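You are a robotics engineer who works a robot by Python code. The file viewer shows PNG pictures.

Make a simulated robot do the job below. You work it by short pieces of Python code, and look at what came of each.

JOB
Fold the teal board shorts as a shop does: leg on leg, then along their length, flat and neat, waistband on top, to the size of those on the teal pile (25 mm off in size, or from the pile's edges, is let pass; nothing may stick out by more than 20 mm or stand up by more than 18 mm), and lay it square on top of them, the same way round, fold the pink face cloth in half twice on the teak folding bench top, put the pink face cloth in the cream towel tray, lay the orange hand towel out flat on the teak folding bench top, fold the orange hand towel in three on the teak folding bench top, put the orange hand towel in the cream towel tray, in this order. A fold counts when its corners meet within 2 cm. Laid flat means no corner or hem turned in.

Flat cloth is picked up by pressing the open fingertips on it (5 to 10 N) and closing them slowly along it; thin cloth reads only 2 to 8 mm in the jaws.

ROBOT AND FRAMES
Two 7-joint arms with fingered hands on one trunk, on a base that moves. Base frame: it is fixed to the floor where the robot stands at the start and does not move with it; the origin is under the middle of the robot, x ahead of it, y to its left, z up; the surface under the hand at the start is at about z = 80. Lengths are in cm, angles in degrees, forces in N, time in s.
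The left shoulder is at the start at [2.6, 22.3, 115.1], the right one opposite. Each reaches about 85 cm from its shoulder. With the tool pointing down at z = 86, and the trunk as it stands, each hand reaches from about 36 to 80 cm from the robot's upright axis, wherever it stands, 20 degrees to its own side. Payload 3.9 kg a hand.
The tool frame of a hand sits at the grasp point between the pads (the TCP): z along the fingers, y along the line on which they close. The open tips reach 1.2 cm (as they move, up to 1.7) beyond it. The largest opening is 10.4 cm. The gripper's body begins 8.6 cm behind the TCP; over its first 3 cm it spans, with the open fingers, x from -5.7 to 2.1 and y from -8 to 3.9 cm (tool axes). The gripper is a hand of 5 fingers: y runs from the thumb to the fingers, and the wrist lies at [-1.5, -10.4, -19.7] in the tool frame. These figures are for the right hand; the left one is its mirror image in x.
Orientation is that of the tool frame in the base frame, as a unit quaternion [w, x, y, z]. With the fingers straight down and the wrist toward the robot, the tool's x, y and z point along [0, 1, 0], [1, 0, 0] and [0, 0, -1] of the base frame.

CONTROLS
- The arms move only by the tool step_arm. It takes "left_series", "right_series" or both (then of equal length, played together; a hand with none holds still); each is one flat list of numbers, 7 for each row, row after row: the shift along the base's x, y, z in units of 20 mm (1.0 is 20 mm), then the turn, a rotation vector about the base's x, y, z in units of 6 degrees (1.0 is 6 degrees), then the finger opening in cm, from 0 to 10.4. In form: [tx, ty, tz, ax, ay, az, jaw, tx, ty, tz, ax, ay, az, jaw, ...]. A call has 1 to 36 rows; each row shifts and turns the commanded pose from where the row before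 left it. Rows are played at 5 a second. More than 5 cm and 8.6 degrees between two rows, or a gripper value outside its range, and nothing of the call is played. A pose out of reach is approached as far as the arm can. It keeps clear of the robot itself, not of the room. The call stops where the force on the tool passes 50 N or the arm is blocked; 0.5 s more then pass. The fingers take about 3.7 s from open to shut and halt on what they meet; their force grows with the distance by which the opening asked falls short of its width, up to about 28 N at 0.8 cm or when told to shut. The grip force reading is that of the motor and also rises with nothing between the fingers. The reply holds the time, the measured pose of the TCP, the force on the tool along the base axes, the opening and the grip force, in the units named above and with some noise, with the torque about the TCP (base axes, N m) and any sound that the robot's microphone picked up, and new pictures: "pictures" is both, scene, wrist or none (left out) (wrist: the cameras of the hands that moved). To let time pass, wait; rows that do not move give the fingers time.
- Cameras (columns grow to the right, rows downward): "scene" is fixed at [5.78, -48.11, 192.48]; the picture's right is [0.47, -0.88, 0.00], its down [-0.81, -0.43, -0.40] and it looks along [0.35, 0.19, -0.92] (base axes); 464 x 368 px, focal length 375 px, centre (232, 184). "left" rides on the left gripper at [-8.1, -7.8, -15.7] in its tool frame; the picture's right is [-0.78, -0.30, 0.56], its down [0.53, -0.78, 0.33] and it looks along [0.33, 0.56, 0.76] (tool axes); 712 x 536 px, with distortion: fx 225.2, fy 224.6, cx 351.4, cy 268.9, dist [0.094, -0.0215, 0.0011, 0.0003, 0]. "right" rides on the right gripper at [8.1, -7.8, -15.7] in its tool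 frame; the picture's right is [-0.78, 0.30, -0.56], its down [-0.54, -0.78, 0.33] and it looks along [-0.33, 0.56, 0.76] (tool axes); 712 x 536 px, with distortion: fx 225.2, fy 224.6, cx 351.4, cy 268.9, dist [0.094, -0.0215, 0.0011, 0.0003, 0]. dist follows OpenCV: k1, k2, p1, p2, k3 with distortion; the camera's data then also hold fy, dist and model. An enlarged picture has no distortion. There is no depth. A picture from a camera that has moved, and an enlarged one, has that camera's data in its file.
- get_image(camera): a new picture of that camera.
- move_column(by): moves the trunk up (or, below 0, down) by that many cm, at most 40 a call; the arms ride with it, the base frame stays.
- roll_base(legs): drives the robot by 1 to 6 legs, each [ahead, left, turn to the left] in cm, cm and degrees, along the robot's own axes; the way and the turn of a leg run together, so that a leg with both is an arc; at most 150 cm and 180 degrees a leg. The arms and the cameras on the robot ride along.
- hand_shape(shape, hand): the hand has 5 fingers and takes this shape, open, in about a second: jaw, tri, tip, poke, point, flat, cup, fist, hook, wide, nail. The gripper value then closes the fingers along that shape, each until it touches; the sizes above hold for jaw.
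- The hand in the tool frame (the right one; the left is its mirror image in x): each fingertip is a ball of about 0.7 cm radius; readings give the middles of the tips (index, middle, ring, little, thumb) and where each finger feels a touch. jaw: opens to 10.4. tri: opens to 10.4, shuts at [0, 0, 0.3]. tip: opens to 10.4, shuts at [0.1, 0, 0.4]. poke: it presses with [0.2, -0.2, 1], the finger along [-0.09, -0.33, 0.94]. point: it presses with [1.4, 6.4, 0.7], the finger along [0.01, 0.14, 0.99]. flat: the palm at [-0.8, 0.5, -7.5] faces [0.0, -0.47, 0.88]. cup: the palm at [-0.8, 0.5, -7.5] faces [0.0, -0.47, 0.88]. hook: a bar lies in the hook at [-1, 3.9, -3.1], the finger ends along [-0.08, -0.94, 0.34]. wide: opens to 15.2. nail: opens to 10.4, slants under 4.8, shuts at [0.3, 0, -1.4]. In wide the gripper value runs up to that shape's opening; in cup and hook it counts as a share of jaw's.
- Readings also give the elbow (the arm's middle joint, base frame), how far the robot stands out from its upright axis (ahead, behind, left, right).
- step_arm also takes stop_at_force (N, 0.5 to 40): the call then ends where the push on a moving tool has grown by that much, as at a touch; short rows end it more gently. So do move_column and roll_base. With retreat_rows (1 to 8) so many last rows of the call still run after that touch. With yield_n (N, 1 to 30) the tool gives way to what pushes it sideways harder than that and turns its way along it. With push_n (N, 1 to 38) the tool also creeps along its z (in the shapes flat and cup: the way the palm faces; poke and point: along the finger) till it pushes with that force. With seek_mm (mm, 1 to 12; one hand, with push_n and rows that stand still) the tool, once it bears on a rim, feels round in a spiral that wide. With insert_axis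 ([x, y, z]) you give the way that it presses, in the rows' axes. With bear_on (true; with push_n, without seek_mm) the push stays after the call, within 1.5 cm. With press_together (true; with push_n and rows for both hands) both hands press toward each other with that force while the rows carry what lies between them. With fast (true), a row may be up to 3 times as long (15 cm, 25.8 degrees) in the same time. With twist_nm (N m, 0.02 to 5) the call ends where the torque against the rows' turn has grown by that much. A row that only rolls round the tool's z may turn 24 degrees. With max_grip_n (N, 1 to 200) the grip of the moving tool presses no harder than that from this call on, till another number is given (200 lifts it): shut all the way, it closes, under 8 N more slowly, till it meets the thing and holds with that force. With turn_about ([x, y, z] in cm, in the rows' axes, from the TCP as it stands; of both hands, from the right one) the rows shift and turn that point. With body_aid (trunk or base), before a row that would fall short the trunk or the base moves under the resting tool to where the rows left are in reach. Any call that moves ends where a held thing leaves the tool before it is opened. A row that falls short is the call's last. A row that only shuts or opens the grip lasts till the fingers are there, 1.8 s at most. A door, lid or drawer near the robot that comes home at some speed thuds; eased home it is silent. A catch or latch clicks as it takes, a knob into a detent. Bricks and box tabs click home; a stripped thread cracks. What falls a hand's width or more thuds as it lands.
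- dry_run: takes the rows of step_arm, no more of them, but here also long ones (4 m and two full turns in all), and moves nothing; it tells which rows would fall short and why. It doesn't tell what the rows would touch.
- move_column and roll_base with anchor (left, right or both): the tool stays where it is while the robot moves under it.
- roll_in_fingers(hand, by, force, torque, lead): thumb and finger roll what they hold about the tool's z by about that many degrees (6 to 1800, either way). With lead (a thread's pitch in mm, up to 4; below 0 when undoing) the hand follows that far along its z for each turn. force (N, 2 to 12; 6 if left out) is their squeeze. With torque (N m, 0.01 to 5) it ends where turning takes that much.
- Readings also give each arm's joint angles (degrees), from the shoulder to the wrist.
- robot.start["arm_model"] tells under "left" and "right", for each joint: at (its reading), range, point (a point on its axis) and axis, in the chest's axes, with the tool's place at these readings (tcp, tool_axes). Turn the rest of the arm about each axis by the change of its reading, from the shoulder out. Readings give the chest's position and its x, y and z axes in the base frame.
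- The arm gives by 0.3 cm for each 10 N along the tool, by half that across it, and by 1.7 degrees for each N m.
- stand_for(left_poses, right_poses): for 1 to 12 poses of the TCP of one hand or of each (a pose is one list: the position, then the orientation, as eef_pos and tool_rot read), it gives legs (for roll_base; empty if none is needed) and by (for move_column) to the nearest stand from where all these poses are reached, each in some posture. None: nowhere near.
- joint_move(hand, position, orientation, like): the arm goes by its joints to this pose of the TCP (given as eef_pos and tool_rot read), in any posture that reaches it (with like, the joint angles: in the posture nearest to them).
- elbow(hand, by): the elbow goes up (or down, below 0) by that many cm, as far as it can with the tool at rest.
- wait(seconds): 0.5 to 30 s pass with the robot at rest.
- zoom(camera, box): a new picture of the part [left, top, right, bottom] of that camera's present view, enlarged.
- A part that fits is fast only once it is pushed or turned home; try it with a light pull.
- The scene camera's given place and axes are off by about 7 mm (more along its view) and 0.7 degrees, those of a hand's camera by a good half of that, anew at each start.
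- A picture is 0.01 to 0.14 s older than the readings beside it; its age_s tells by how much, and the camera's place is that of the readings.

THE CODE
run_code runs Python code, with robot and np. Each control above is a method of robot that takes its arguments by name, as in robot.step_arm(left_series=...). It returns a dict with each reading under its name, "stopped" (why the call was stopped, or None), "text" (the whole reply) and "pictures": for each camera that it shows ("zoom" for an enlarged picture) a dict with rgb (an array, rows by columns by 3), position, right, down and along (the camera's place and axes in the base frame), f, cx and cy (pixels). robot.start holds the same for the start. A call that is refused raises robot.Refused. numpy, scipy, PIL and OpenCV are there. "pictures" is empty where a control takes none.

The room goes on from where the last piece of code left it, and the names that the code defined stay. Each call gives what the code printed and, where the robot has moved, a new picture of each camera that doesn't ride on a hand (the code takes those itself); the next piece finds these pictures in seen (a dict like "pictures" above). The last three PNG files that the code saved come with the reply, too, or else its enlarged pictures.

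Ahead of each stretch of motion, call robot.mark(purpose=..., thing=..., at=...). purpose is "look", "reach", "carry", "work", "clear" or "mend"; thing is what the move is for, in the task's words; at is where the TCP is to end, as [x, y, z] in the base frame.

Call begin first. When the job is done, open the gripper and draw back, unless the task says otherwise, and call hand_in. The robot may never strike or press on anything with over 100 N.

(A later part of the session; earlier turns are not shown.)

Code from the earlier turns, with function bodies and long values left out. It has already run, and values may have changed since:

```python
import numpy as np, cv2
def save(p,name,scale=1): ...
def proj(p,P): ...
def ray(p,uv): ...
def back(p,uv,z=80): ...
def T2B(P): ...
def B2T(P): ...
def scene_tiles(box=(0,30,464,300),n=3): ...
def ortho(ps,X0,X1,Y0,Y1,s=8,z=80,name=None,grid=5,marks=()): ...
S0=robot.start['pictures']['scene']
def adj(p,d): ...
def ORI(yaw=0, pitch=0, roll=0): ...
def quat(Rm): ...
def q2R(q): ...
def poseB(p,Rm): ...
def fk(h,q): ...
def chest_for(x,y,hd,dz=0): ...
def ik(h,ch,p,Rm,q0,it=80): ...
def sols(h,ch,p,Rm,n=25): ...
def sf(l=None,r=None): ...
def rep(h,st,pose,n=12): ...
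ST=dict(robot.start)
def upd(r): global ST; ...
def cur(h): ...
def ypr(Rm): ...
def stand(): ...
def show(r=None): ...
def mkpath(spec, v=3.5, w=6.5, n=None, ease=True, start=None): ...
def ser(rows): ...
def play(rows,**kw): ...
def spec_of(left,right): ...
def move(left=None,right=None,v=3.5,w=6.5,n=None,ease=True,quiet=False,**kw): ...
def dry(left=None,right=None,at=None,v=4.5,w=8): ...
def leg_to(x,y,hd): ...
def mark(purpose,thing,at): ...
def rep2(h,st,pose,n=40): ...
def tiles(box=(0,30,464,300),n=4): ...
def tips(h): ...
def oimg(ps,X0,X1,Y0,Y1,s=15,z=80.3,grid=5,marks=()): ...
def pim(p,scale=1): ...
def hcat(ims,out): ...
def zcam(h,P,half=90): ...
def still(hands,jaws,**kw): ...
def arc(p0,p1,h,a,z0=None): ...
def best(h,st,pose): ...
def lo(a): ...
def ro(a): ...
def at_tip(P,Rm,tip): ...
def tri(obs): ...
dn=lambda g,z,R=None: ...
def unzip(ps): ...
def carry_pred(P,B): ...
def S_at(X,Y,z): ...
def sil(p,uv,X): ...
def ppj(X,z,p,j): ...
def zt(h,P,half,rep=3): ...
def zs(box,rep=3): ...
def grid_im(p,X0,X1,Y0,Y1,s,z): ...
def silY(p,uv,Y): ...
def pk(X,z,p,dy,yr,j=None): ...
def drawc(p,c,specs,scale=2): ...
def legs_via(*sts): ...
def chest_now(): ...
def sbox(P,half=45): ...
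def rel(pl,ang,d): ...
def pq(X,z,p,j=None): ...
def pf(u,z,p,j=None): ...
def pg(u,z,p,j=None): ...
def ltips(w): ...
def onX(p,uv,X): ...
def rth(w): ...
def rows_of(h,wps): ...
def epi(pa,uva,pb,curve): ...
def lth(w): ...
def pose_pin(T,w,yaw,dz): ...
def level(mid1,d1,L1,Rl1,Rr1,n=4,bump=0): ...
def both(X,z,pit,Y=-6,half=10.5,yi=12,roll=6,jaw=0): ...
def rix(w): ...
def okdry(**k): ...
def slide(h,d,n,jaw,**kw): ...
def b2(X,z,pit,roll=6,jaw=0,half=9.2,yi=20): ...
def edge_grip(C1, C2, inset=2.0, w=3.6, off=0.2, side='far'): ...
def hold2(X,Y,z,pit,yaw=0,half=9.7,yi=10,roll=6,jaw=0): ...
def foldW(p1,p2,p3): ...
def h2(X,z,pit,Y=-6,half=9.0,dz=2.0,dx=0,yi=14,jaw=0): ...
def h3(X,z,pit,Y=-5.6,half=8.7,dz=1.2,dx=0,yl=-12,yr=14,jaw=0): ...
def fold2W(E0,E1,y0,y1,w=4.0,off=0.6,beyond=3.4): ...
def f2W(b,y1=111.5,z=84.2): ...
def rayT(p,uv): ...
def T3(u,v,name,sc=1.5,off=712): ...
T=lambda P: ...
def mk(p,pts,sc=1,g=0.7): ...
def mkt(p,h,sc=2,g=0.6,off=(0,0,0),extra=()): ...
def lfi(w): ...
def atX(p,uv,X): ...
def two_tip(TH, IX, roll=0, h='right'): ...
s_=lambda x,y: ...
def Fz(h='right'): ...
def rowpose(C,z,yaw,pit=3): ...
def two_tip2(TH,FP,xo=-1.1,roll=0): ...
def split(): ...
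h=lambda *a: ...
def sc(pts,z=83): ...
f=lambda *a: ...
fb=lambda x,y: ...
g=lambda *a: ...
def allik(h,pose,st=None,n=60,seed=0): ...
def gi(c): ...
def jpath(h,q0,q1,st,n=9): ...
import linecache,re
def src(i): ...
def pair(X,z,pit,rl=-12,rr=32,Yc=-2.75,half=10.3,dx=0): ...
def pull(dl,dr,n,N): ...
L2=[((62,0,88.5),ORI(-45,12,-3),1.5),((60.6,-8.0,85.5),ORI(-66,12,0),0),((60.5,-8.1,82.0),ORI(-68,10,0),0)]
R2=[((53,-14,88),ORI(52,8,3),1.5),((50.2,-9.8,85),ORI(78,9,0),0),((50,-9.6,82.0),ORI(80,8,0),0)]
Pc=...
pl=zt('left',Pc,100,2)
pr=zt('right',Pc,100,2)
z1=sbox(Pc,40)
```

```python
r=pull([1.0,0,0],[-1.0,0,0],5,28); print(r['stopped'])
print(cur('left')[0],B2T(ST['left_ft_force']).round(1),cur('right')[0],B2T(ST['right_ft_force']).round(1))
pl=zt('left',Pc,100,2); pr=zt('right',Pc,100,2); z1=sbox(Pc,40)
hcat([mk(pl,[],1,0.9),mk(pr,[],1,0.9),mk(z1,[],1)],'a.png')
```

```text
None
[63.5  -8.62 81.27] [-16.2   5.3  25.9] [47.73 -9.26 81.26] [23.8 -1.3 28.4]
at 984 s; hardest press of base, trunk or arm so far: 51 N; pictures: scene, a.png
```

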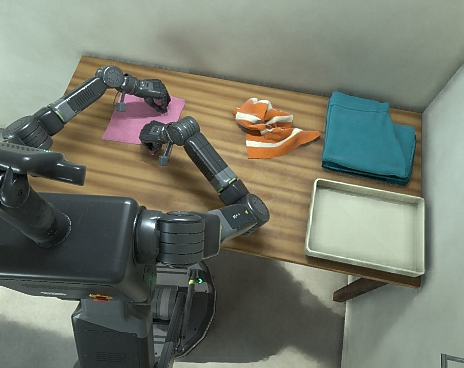

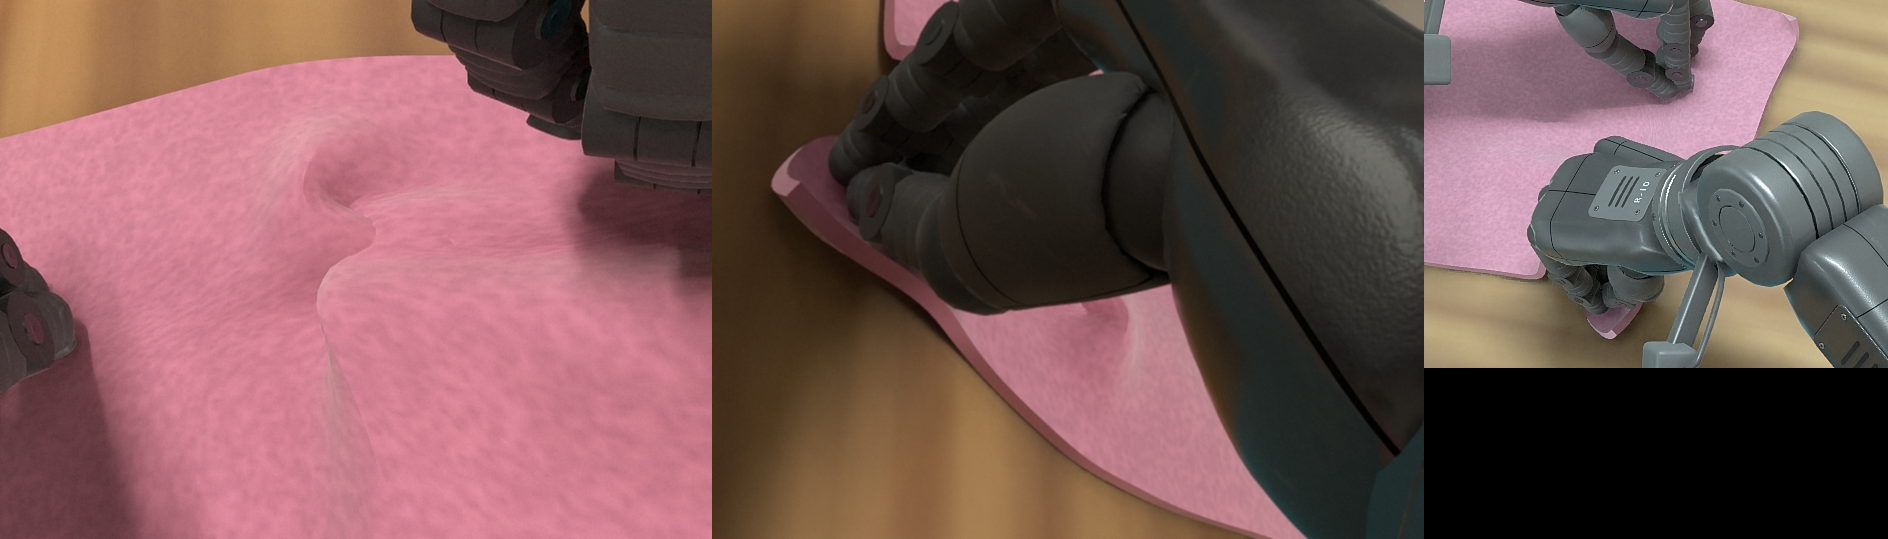

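```python
r=pull([-2.2,0.3,0],[2.0,-0.4,0],5,8)
print(cur('left')[0],B2T(ST['left_ft_force']).round(1),cur('right')[0],B2T(ST['right_ft_force']).round(1))
mark('reach','pink face cloth: its two far corners',(68,7.5,82))
L2=[((61.3,-8,85.5),None,0.3),((63,0,89),ORI(-42,8,-3),2.2),((64,7.5,88.5),ORI(-12,6,-6),3.5)]
R2=[((49.7,-10,85.5),None,0.3),((54,-16,89),ORI(48,6,3),2.2),((63,-14,88.5),ORI(12,6,6),3.5)]
if okdry(left=L2,right=R2): r=move(left=L2,right=R2,v=2.6,w=7.5,max_grip_n=10)
u=proj(S0,T2B(np.array([59,-1,81.]))); zz=zs([int(u[0]-55),int(u[1]-44),int(u[0]+55),int(u[1]+44)],4)
PL=[zt('left',np.array(p),110,2) for p in ([70,8,80.4],[69,-13,80.4])]
PR=[zt('right',np.array(p),110,2) for p in ([70,8,80.4],[69,-13,80.4])]
hcat([oimg([zz],42,76,-20,14,s=18,z=80.45),oimg(PL,42,76,-20,14,s=18,z=80.45),oimg(PR,42,76,-20,14,s=18,z=80.45)],'a.png')
```

```text
[61.74 -8.19 81.26] [ 1.4 -0.9  8.9] [48.43 -9.71 81.34] [-0.5  2.6  8.8]
stopped: None
t 989.0 stand [  5.42 -11.3    8.4 ] chest z 117.83
left [63.95  7.72 87.87] ypr [-11.8   5.6  -6.1] w 3.36 gf 0.0 F [-0.1 -0.3  0.1] elb [ 28.  31. 106.] q [ 66  33 -70  84  51 -52  33]
right [ 63.08 -14.2   87.95] ypr [12.   5.5  6.2] w 3.33 gf 0.1 F [ 1.3  0.7 -0.2] elb [ 32. -39.  94.] q [ 39  18 -32  98  18 -79  33]
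at 989 s; hardest press of base, trunk or arm so far: 51 N; pictures: scene, a.png
```

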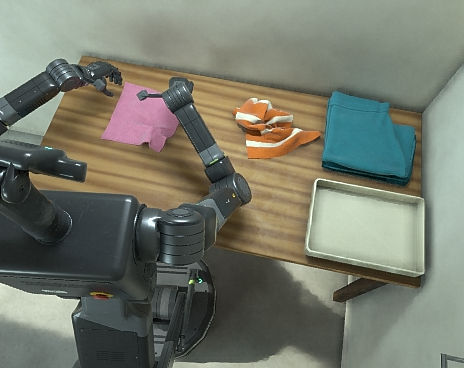

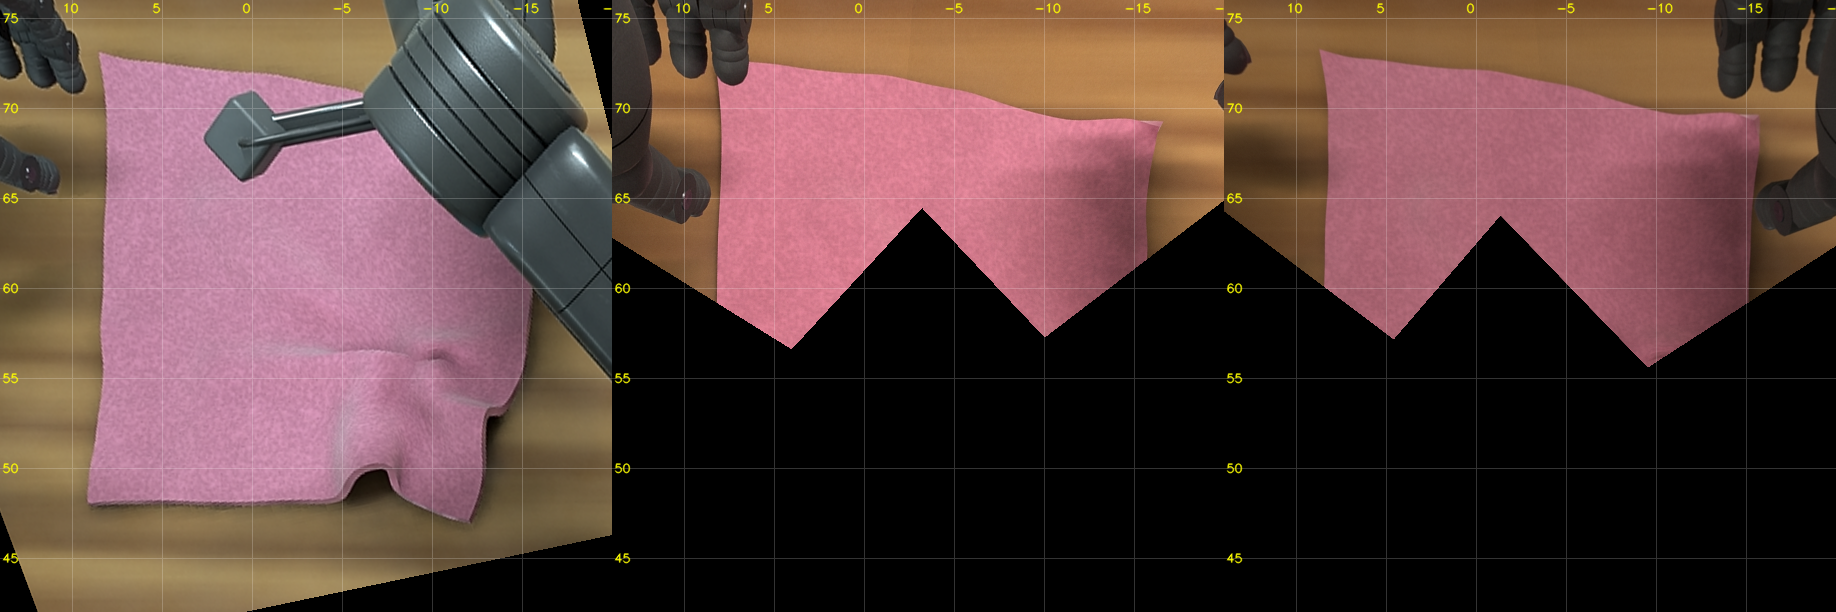

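```python
mark('mend','pink face cloth: draw the near right corner out',(50.2,-12.8,81.4))
L2=[((54,7,85.5),ORI(-20,5,-7),1.0),((51,6.5,81.9),ORI(-22,4,-8),0)]
R2=[((53,-11.5,86.5),ORI(20,5,7),1.0),((49.4,-10.2,82.0),ORI(22,4,8),0)]
if okdry(left=L2,right=R2):
    r=move(left=L2,right=R2,v=2.4,w=7.5,quiet=True)
    r=still(['left','right'],[0]*3,push_n=7); show(r)
    a=T2B(np.array([0.8,-3.0,0]))/6/2
    rows={'left':np.zeros((8,7)),'right':np.array([[*a,0,0,22/6/6,0]]*6+[[0]*7]*2,float)}
    r=play(rows,push_n=8); print(cur('right')[0],B2T(ST['right_ft_force']).round(1),B2T(ST['left_ft_force']).round(1))
    Pc=np.array([51,-9,81.])
    pl=zt('left',Pc,100,2); pr=zt('right',Pc,140,2); z1=sbox(Pc,45)
    hcat([mk(pl,[],1,0.9),mk(pr,[],1,0.9),mk(z1,[],1)],'a.png')
```

```text
stopped: None
t 992.4 stand [  5.42 -11.3    8.4 ] chest z 117.77
left [51.08  6.35 81.34] ypr [-22.2   4.4  -7.9] w 0.0 gf 9.7 F [ 1.  -0.2  5. ] elb [ 20.  36. 103.] q [ 54  46 -74 105  47 -45  35]
right [ 49.43 -10.07  81.45] ypr [21.9  4.4  7.8] w 0.0 gf 10.0 F [ 1.5 -0.1  6.9] elb [ 24. -41.  89.] q [ 21  20 -39 115  13 -77  35]
[ 50.12 -12.78  81.42] [0.1 3.7 9.7] [2.2 0.5 7.6]
at 994 s; hardest press of base, trunk or arm so far: 51 N; pictures: scene, a.png
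```

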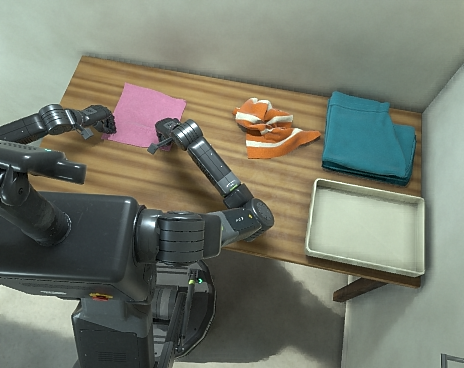

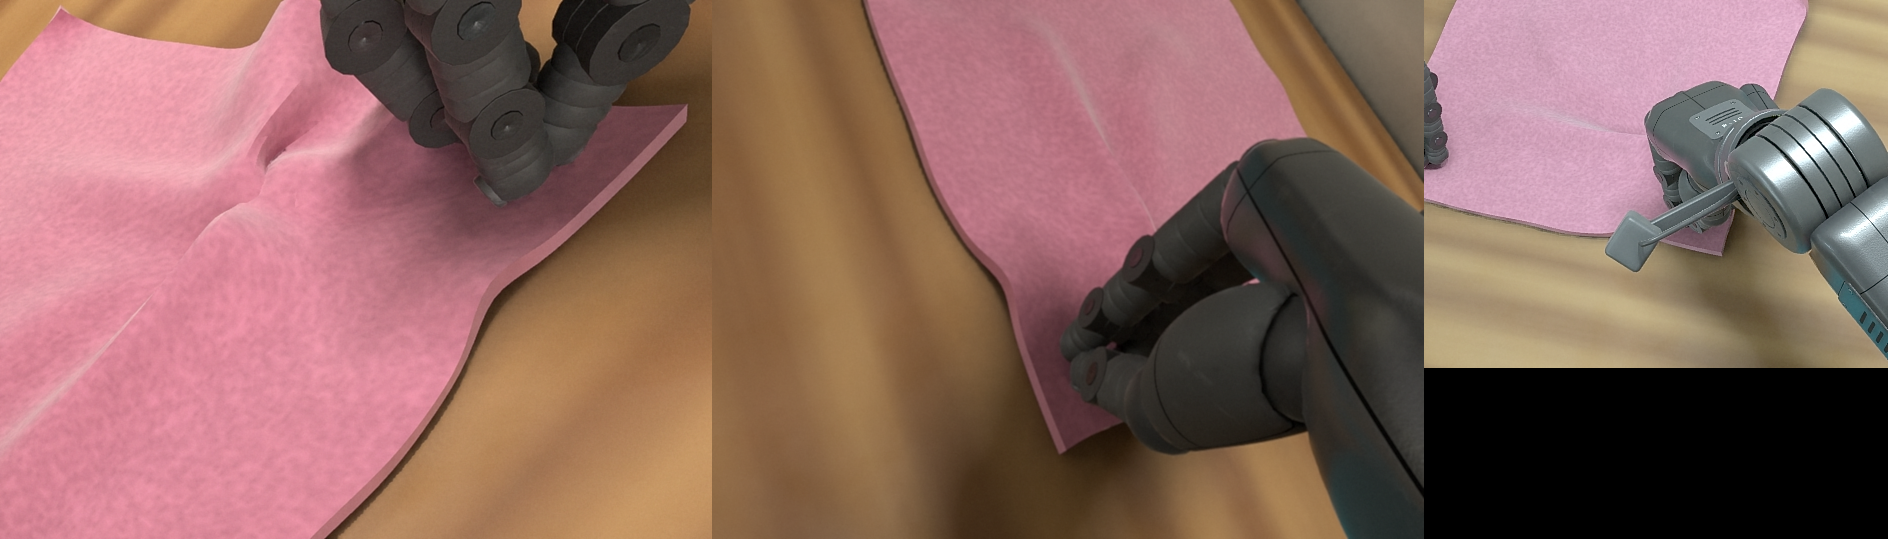

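```python
mark('reach','pink face cloth: its two far corners',(69,6.5,82))
L2=[((51.3,6.4,85),None,0.3),((58,6.6,88),ORI(-15,5,-7),2.2),((66,6.6,87),ORI(-12,5,-6),3.5)]
R2=[((50.3,-12.8,85),None,0.3),((57,-13.6,88),ORI(22,5,7),2.2),((64,-13.8,87),ORI(6,5,6),3.5)]
if okdry(left=L2,right=R2): r=move(left=L2,right=R2,v=2.8,w=7.5)
def survey(X0=42,X1=76,Y0=-20,Y1=14,z=80.45,s=18,pts=([70,8,80.4],[69,-13,80.4]),half=110):
    u=proj(S0,T2B(np.array([(X0+X1)/2,(Y0+Y1)/2,81.]))); zz=zs([int(u[0]-60),int(u[1]-48),int(u[0]+60),int(u[1]+48)],4)
    PL=[zt('left',np.array(p),half,2) for p in pts]; PR=[zt('right',np.array(p),half,2) for p in pts]
    hcat([oimg([zz],X0,X1,Y0,Y1,s=s,z=z),oimg(PL,X0,X1,Y0,Y1,s=s,z=z),oimg(PR,X0,X1,Y0,Y1,s=s,z=z)],'a.png'); return zz,PL,PR
zz,PL,PR=survey()
```

```text
stopped: None
t 996.9 stand [  5.42 -11.3    8.4 ] chest z 117.85
left [65.98  6.56 86.46] ypr [-11.8   4.6  -6.2] w 3.39 gf 0.1 F [-0.1 -0.2  0. ] elb [ 29.  29. 106.] q [ 67  28 -71  76  53 -51  31]
right [ 64.06 -14.03  86.39] ypr [6.2 4.7 6. ] w 3.49 gf 0.0 F [ 0.9  0.5 -0.4] elb [ 32. -39.  94.] q [ 40  17 -35  94  14 -79  40]
at 997 s; hardest press of base, trunk or arm so far: 51 N; pictures: scene, a.png
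```

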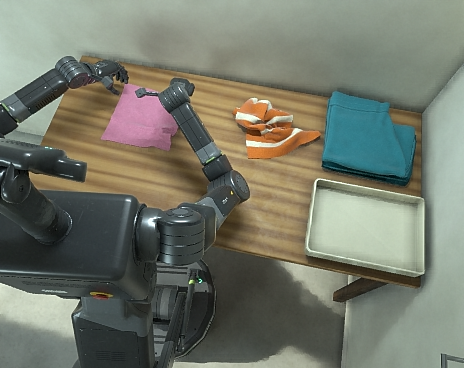

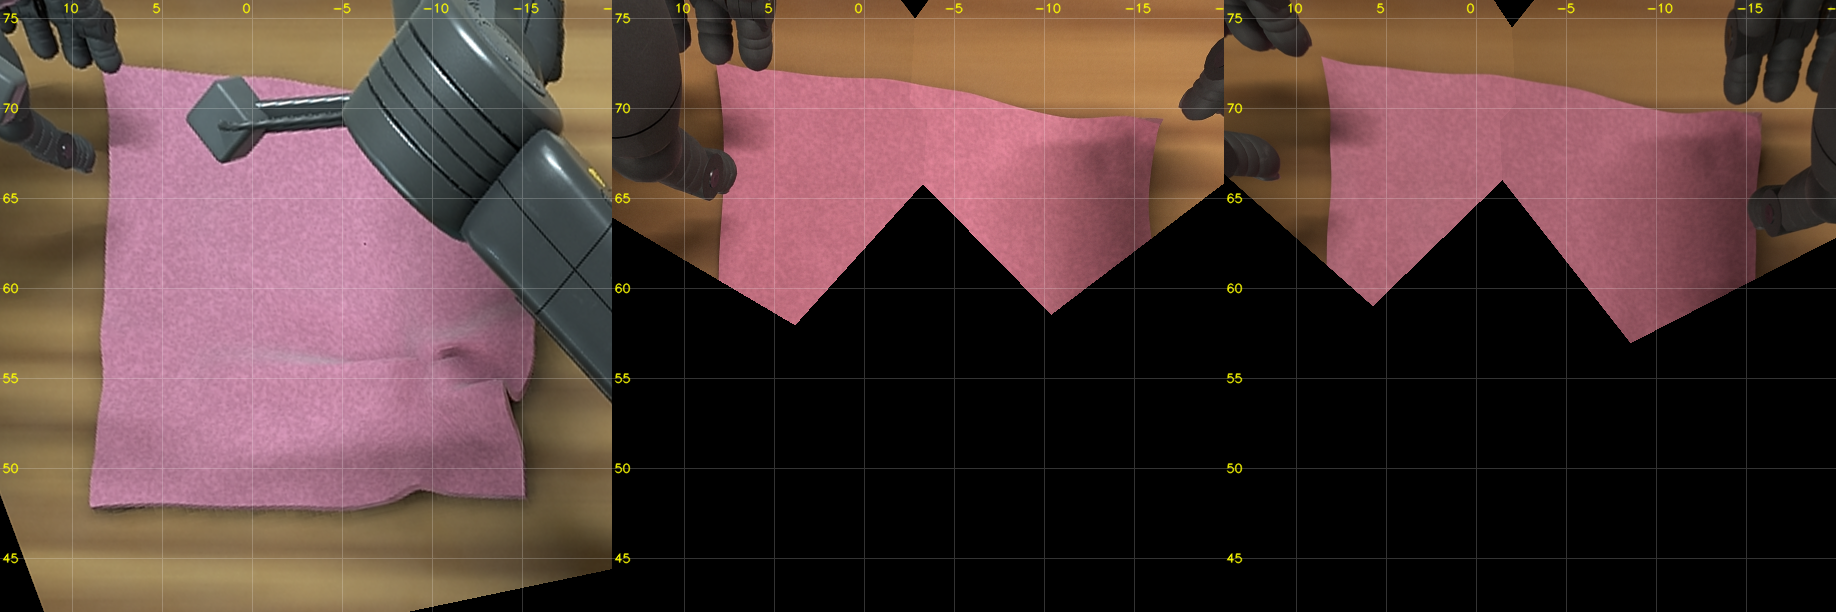

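```python
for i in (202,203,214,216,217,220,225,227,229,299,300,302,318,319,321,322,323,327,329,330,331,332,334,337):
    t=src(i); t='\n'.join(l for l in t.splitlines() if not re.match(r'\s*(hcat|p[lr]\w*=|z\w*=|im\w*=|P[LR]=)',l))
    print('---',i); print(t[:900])
Pc=np.array([55,-13,81.])
pl=zt('left',Pc,70,2); pr=zt('right',Pc,110,2)
hcat([mk(pl,[],1.2,0.9),mk(pr,[],1.2,0.9)],'a.png')
```

```text
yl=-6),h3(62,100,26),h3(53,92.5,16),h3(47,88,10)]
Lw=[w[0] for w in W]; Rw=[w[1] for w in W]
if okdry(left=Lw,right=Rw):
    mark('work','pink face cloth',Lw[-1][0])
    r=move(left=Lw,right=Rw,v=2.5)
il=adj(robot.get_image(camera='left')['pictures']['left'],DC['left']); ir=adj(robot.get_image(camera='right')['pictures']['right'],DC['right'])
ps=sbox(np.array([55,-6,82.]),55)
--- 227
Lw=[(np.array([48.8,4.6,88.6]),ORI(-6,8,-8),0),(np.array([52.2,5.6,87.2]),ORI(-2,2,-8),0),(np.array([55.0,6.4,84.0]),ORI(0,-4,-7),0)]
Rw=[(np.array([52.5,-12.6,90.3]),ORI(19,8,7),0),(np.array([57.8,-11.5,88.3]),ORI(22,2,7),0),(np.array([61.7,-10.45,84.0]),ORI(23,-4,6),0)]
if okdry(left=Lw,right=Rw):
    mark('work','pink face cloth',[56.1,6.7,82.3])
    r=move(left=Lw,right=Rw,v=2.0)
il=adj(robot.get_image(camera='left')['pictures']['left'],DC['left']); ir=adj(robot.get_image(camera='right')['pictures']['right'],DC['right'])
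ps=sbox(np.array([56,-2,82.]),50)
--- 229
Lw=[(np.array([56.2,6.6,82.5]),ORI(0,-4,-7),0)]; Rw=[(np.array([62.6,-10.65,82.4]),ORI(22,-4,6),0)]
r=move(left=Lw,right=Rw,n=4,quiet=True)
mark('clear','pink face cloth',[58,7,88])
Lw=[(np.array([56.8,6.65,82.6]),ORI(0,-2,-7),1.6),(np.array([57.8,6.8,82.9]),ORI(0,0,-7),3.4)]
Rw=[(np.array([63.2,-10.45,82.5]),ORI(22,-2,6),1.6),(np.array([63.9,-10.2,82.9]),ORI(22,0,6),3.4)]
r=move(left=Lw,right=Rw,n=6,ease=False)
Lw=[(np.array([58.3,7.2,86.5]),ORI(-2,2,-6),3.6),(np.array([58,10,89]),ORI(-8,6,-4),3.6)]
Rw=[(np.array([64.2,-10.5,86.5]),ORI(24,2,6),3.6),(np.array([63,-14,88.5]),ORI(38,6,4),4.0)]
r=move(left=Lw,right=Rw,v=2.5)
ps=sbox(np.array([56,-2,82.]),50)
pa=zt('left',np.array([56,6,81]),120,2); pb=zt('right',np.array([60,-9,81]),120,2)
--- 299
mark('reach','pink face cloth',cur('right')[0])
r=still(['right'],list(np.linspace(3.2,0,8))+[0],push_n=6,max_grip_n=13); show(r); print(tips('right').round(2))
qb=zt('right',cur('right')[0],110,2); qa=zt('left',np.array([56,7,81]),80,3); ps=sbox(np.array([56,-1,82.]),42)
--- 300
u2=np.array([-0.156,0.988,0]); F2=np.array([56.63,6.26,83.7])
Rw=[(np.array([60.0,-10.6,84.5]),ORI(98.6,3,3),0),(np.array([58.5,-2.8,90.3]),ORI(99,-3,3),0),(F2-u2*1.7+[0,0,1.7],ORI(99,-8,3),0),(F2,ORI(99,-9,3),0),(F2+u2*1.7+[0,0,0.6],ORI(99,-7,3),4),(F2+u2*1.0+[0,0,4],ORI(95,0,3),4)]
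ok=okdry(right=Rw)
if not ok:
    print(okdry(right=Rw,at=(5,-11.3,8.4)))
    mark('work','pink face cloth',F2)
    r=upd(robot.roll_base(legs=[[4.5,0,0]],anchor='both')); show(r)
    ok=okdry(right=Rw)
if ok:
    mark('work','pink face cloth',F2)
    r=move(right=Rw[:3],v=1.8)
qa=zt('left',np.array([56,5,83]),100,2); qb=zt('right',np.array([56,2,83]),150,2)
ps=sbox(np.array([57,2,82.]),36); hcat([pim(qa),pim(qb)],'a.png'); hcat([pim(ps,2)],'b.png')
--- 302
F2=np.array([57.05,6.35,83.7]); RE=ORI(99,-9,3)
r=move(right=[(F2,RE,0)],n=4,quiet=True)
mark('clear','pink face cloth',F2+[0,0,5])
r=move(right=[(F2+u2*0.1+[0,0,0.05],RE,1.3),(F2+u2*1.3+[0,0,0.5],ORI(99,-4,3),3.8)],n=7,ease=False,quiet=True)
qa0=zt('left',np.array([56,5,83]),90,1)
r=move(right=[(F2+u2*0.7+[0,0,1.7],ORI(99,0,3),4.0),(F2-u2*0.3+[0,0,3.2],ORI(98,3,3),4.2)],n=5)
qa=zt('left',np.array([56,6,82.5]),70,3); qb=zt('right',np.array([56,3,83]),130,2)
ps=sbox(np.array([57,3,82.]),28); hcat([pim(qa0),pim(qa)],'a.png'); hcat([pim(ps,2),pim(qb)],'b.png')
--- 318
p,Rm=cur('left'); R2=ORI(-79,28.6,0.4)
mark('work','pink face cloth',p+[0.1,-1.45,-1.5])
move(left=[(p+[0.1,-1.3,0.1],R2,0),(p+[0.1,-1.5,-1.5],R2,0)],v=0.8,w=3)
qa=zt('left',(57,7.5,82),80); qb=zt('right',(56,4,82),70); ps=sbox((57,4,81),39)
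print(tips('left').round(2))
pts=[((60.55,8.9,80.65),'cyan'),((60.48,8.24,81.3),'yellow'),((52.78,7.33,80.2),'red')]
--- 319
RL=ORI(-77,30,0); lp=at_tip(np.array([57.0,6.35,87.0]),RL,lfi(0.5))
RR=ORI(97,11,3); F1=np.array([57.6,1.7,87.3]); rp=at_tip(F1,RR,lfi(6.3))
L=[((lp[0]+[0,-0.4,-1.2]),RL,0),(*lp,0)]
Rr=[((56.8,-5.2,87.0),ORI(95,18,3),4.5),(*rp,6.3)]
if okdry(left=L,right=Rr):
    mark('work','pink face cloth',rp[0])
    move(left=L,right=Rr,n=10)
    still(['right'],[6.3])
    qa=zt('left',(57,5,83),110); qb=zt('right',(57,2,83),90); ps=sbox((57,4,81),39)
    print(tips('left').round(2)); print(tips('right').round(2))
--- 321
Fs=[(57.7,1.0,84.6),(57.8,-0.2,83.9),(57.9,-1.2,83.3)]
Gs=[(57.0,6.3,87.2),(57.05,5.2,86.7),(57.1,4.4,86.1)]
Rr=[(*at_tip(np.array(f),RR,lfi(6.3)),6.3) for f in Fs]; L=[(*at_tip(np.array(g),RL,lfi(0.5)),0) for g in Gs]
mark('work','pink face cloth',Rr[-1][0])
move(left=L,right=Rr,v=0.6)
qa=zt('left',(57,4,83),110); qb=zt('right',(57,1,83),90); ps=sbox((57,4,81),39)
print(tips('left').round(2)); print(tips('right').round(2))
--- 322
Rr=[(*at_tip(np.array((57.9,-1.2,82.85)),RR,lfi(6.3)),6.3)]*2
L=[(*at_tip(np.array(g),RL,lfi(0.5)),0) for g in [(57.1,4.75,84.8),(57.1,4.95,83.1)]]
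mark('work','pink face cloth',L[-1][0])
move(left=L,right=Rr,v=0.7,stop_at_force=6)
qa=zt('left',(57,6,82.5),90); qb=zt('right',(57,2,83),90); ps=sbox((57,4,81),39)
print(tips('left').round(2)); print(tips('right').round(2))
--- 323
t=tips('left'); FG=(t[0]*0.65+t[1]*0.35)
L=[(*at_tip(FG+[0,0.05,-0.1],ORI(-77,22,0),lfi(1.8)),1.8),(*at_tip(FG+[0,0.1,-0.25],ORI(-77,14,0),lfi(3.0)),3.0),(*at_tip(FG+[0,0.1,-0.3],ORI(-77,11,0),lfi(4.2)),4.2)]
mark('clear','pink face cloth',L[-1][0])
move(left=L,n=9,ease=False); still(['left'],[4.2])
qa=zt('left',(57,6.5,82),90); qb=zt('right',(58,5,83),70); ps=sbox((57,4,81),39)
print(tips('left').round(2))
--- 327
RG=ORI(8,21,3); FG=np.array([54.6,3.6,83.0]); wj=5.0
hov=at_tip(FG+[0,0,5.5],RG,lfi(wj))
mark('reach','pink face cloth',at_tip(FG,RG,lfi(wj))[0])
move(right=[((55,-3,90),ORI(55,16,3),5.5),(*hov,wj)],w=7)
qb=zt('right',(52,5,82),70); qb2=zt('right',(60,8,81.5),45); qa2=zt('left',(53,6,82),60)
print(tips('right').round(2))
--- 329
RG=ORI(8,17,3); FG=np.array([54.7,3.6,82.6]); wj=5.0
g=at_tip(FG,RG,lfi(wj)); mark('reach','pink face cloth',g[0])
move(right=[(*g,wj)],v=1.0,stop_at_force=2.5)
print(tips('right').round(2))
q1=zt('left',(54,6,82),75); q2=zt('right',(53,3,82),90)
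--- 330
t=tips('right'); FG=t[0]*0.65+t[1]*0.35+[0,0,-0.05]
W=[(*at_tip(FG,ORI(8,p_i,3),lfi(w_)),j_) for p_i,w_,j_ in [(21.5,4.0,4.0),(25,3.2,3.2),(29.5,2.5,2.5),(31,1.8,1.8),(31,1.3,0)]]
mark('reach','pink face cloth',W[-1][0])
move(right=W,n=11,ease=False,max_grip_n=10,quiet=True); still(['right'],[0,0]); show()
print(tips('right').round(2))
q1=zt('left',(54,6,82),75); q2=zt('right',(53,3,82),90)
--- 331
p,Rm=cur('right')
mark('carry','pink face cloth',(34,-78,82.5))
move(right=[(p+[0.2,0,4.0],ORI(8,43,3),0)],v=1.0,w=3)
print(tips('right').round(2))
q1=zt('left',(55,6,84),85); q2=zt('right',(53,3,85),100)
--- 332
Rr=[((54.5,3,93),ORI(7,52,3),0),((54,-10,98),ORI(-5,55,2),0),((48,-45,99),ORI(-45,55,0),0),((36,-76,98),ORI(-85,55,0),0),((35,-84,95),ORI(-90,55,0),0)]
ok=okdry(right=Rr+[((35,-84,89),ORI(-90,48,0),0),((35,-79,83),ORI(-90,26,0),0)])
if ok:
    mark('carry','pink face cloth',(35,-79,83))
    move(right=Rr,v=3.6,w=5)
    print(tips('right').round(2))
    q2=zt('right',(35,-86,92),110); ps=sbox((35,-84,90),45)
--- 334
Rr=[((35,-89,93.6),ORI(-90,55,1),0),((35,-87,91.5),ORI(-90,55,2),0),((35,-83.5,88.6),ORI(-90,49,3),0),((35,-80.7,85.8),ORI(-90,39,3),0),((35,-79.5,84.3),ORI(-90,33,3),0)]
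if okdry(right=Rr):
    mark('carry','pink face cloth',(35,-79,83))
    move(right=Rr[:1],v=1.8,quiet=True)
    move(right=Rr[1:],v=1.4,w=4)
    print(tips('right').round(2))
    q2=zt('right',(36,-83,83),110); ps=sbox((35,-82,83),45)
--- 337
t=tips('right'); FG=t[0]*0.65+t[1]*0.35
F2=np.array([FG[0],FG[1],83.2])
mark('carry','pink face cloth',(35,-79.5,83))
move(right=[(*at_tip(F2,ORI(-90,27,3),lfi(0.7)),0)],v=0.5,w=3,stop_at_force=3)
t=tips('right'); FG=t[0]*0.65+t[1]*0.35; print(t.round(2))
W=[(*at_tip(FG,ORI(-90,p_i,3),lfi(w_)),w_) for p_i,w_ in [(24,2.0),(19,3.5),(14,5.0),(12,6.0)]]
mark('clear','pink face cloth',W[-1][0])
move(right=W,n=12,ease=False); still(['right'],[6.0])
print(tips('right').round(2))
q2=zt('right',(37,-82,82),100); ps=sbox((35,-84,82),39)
at 997 s; hardest press of base, trunk or arm so far: 51 N; pictures: a.png
```

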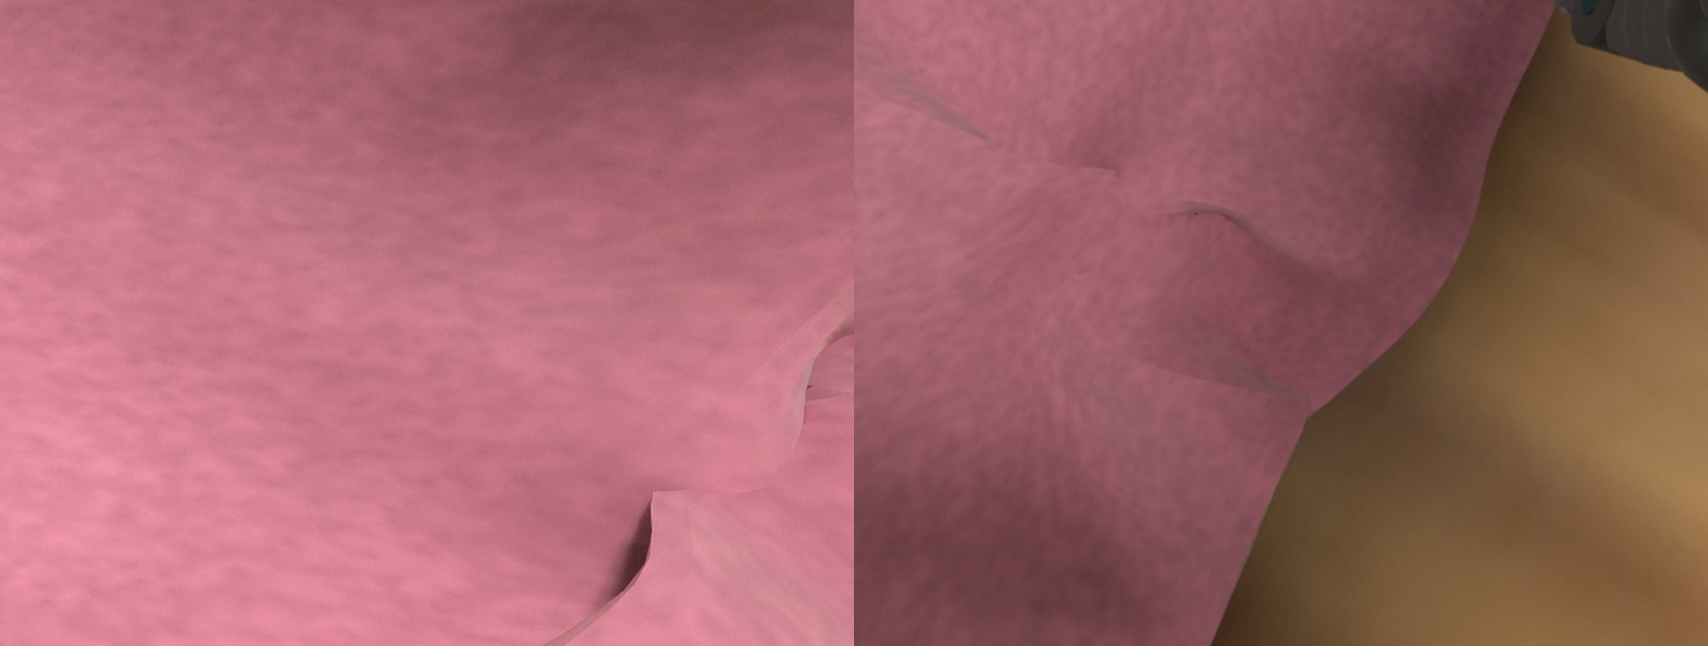

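```python
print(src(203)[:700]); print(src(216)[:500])
RL=ORI(-9,0,-6); RR=ORI(4,0,6)
gl=at_tip([72.6,6.1,81.3],RL,lfi(3.5)); gr=at_tip([69.85,-13.6,81.3],RR,lfi(3.5)); print(gl[0],gr[0])
L2=[(gl[0]+[-0.3,0,2.2],RL,3.5),(gl[0],RL,3.5)]; R2=[(gr[0]+[-0.3,0,2.2],RR,3.5),(gr[0],RR,3.5)]
if okdry(left=L2,right=R2):
    r=move(left=L2,right=R2,v=1.6)
    pl=zt('left',np.array([70.5,6,81]),100,2); pr=zt('right',np.array([68,-13.5,81]),100,2)
    pl2=zt('left',np.array([68,-13.5,81]),50,2); pr2=zt('right',np.array([70.5,6,81]),50,2)
    hcat([mk(pl,[],1),mk(pr,[],1)],'a.png'); hcat([mk(pr2,[],1),mk(pl2,[],1)],'b.png')
    print(tips('left').round(2)); print(tips('right').round(2))
```

```text
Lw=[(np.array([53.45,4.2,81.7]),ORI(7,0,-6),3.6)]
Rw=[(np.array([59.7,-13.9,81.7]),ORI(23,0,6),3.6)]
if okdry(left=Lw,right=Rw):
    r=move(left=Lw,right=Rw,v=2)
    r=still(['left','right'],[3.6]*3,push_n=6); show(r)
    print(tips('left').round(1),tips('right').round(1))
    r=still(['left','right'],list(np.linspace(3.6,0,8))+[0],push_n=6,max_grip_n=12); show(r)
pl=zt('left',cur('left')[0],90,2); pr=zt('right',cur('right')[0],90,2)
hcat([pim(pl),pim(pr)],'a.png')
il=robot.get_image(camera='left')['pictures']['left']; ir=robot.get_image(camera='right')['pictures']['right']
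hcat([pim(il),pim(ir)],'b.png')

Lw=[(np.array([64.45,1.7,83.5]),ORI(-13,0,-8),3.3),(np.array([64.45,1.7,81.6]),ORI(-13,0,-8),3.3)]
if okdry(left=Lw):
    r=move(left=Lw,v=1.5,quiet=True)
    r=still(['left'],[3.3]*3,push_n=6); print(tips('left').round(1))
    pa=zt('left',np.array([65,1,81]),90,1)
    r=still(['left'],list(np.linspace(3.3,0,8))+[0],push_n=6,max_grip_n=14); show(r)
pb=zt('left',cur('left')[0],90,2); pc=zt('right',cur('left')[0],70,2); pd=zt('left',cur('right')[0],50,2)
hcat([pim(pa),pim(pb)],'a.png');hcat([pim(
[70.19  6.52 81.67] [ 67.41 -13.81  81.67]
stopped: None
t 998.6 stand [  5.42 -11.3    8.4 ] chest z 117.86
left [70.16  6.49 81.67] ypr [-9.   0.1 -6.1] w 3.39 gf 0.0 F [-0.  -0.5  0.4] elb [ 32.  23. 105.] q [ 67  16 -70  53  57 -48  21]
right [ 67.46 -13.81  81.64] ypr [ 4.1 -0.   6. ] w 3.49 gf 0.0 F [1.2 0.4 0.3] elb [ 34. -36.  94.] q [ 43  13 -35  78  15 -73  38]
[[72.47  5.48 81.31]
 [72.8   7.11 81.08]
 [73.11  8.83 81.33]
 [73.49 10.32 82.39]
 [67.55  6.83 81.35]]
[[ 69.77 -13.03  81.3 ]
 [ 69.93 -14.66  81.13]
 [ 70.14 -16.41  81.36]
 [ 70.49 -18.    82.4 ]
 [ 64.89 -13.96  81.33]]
at 999 s; hardest press of base, trunk or arm so far: 51 N; pictures: scene, a.png, b.png
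```

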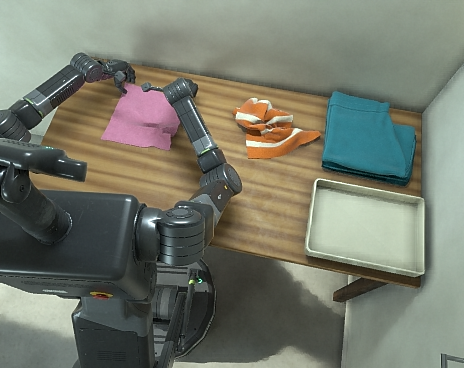

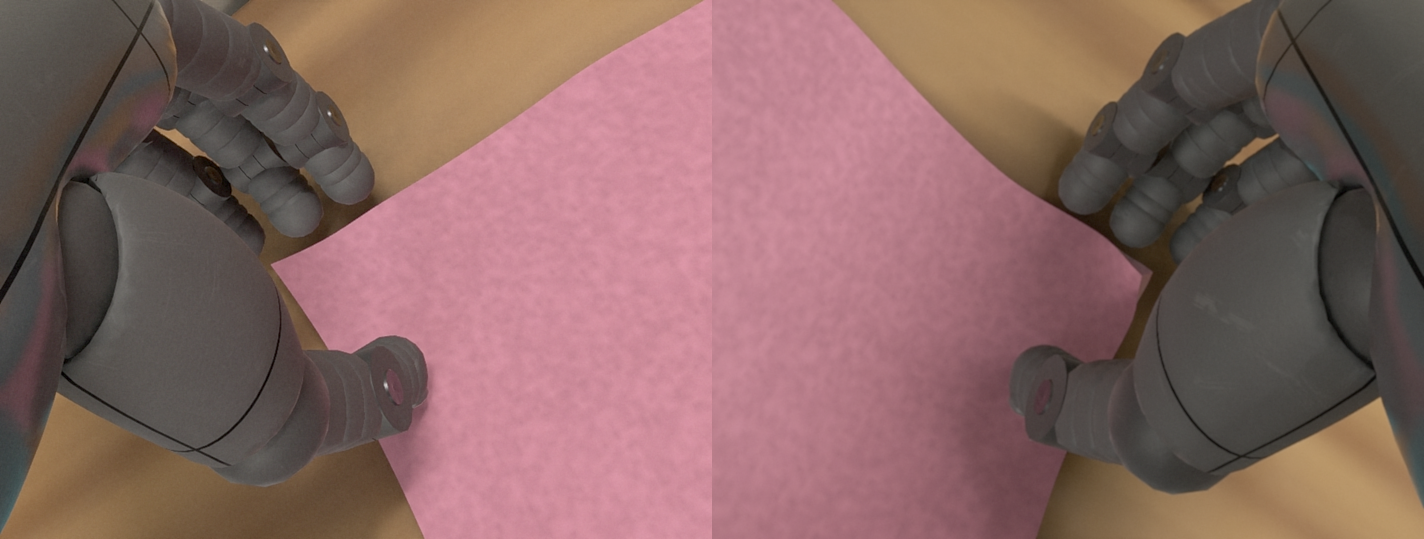

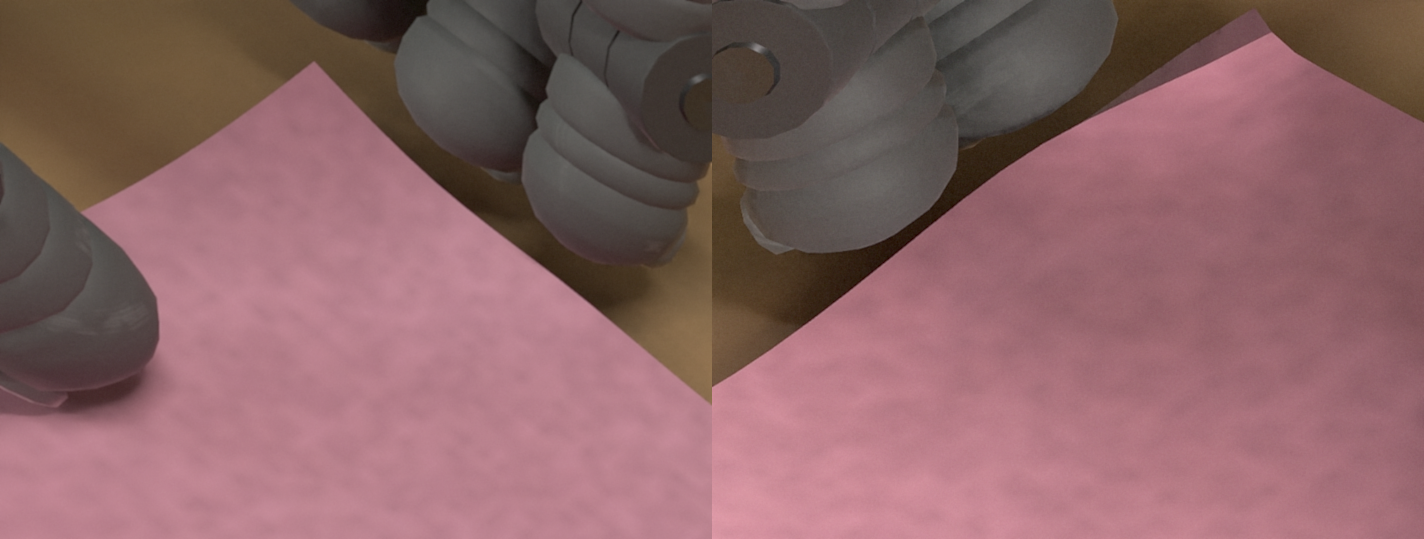

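```python
r=still(['left','right'],[3.5]*3,push_n=6)
r=still(['left','right'],list(np.linspace(3.5,0,8))+[0],push_n=6,max_grip_n=11); show(r)
pl=zt('left',cur('left')[0],100,2); pr=zt('right',cur('right')[0],100,2)
pl2=zt('left',cur('right')[0],50,2); pr2=zt('right',cur('left')[0],50,2)
hcat([mk(pl,[],1),mk(pr,[],1)],'a.png'); hcat([mk(pr2,[],1),mk(pl2,[],1)],'b.png')
```

```text
stopped: None
t 1003.1 stand [  5.42 -11.3    8.4 ] chest z 117.86
left [70.12  6.3  81.08] ypr [-9.2  0.1 -6.2] w 1.31 gf 11.3 F [-0.8 -0.7  5.5] elb [ 32.  22. 105.] q [ 67  16 -70  51  57 -47  20]
right [ 67.48 -13.7   81.27] ypr [4.  0.3 6.1] w 1.12 gf 11.2 F [-0.   1.4  6.2] elb [ 34. -36.  94.] q [ 43  13 -35  77  15 -72  38]
at 1003 s; hardest press of base, trunk or arm so far: 51 N; pictures: scene, a.png, b.png
```

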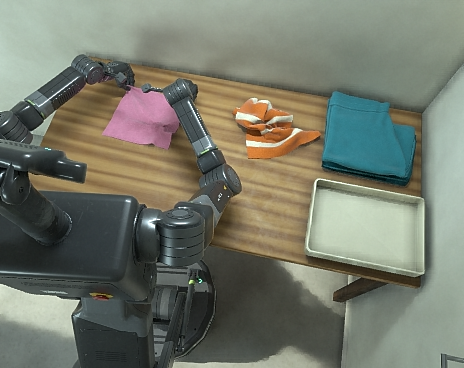

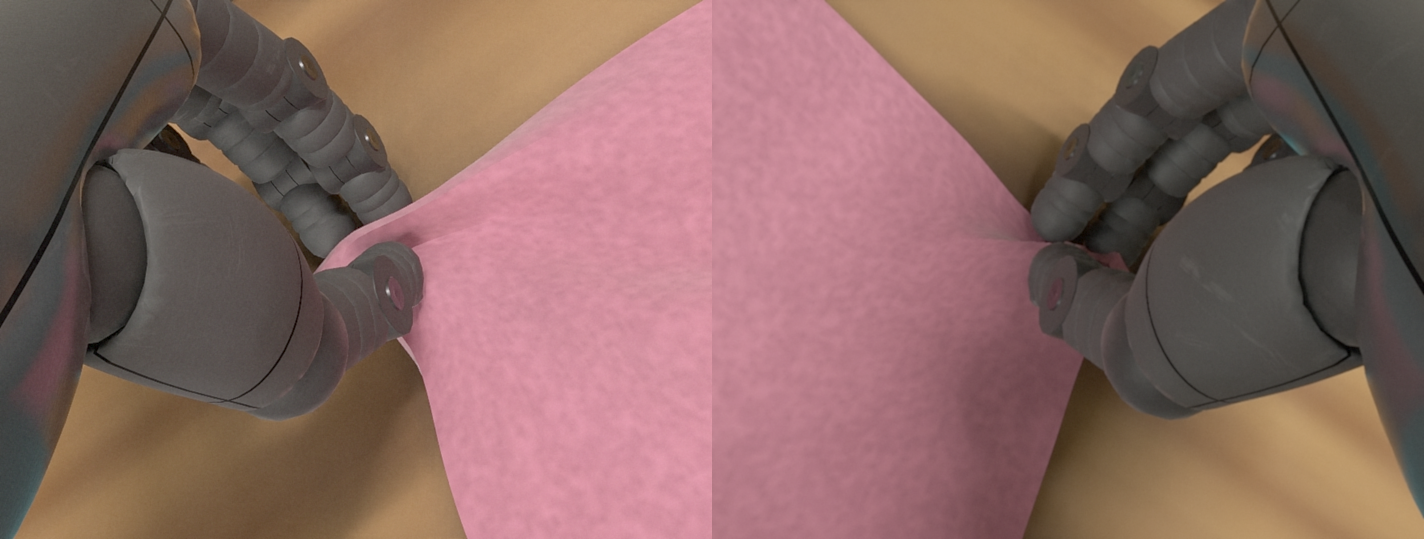

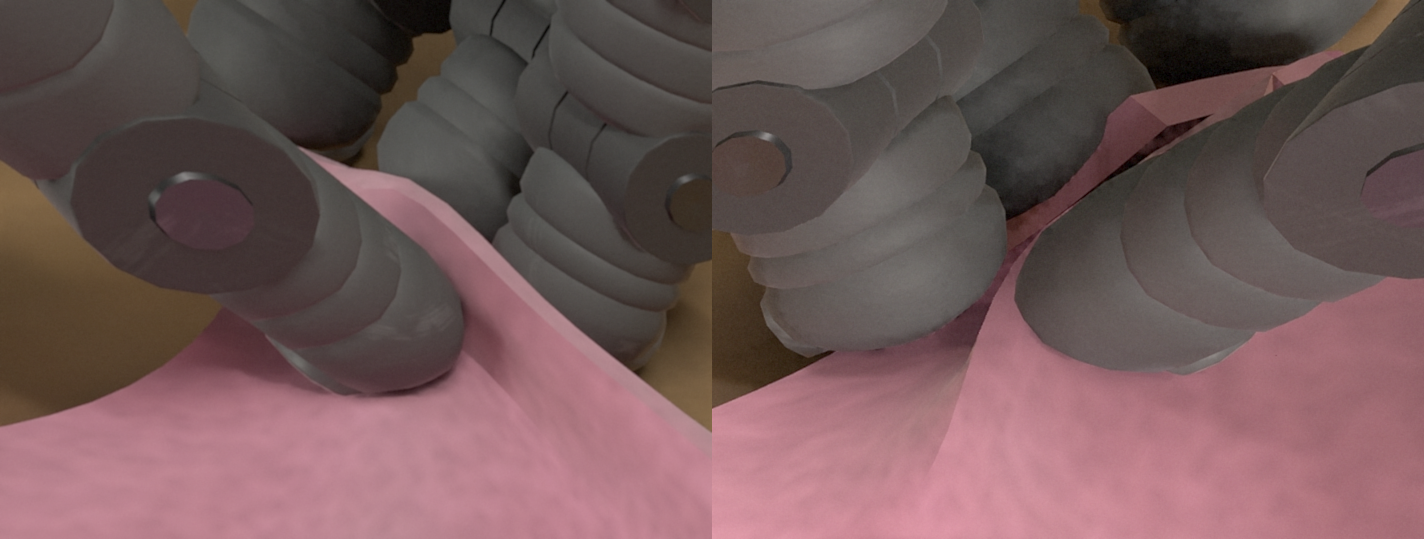

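```python
mark('work','pink face cloth: first fold',(50,7,83))
L2=[((69,6.3,85),ORI(-9,0,-6),0),((64,6.5,91),ORI(-9,0,-7),0),((58,6.7,94),ORI(-9,0,-8),0)]
R2=[((66.5,-13.7,85),ORI(5,0,6),0),((62,-13.5,91),ORI(7,0,7),0),((57,-13.3,94),ORI(9,0,8),0)]
if okdry(left=L2,right=R2):
    r=move(left=L2,right=R2,v=2.0)
    pl=zt('left',cur('left')[0],100,2); pr=zt('right',cur('right')[0],100,2)
    pl2=zt('left',cur('right')[0],60,2); pr2=zt('right',cur('left')[0],60,2)
    hcat([mk(pl,[],1),mk(pr,[],1),mk(sbox(np.array([56,-3,84.]),50))if 0 else mk(sbox(np.array([56,-3,84.]),50),[])],'a.png'); hcat([mk(pr2,[],1),mk(pl2,[],1)],'b.png')
    hcat([mk(gi('left'),[]),mk(gi('right'),[])],'c.png')
```

```text
stopped: None
t 1005.8 stand [  5.42 -11.3    8.4 ] chest z 117.85
left [57.98  6.81 93.7 ] ypr [-8.7 -0.1 -7.9] w 0.64 gf 5.4 F [-0.2 -0.6 -0.1] elb [ 27.  33. 108.] q [ 69  38 -66  99  55 -68  43]
right [ 56.91 -13.28  93.66] ypr [ 8.7 -0.1  8. ] w 0.99 gf 10.8 F [ 1.2  0.7 -0.4] elb [ 33. -38.  94.] q [ 41  17 -31 110  21 -99  41]
at 1006 s; hardest press of base, trunk or arm so far: 51 N; pictures: scene, a.png, b.png, c.png
```

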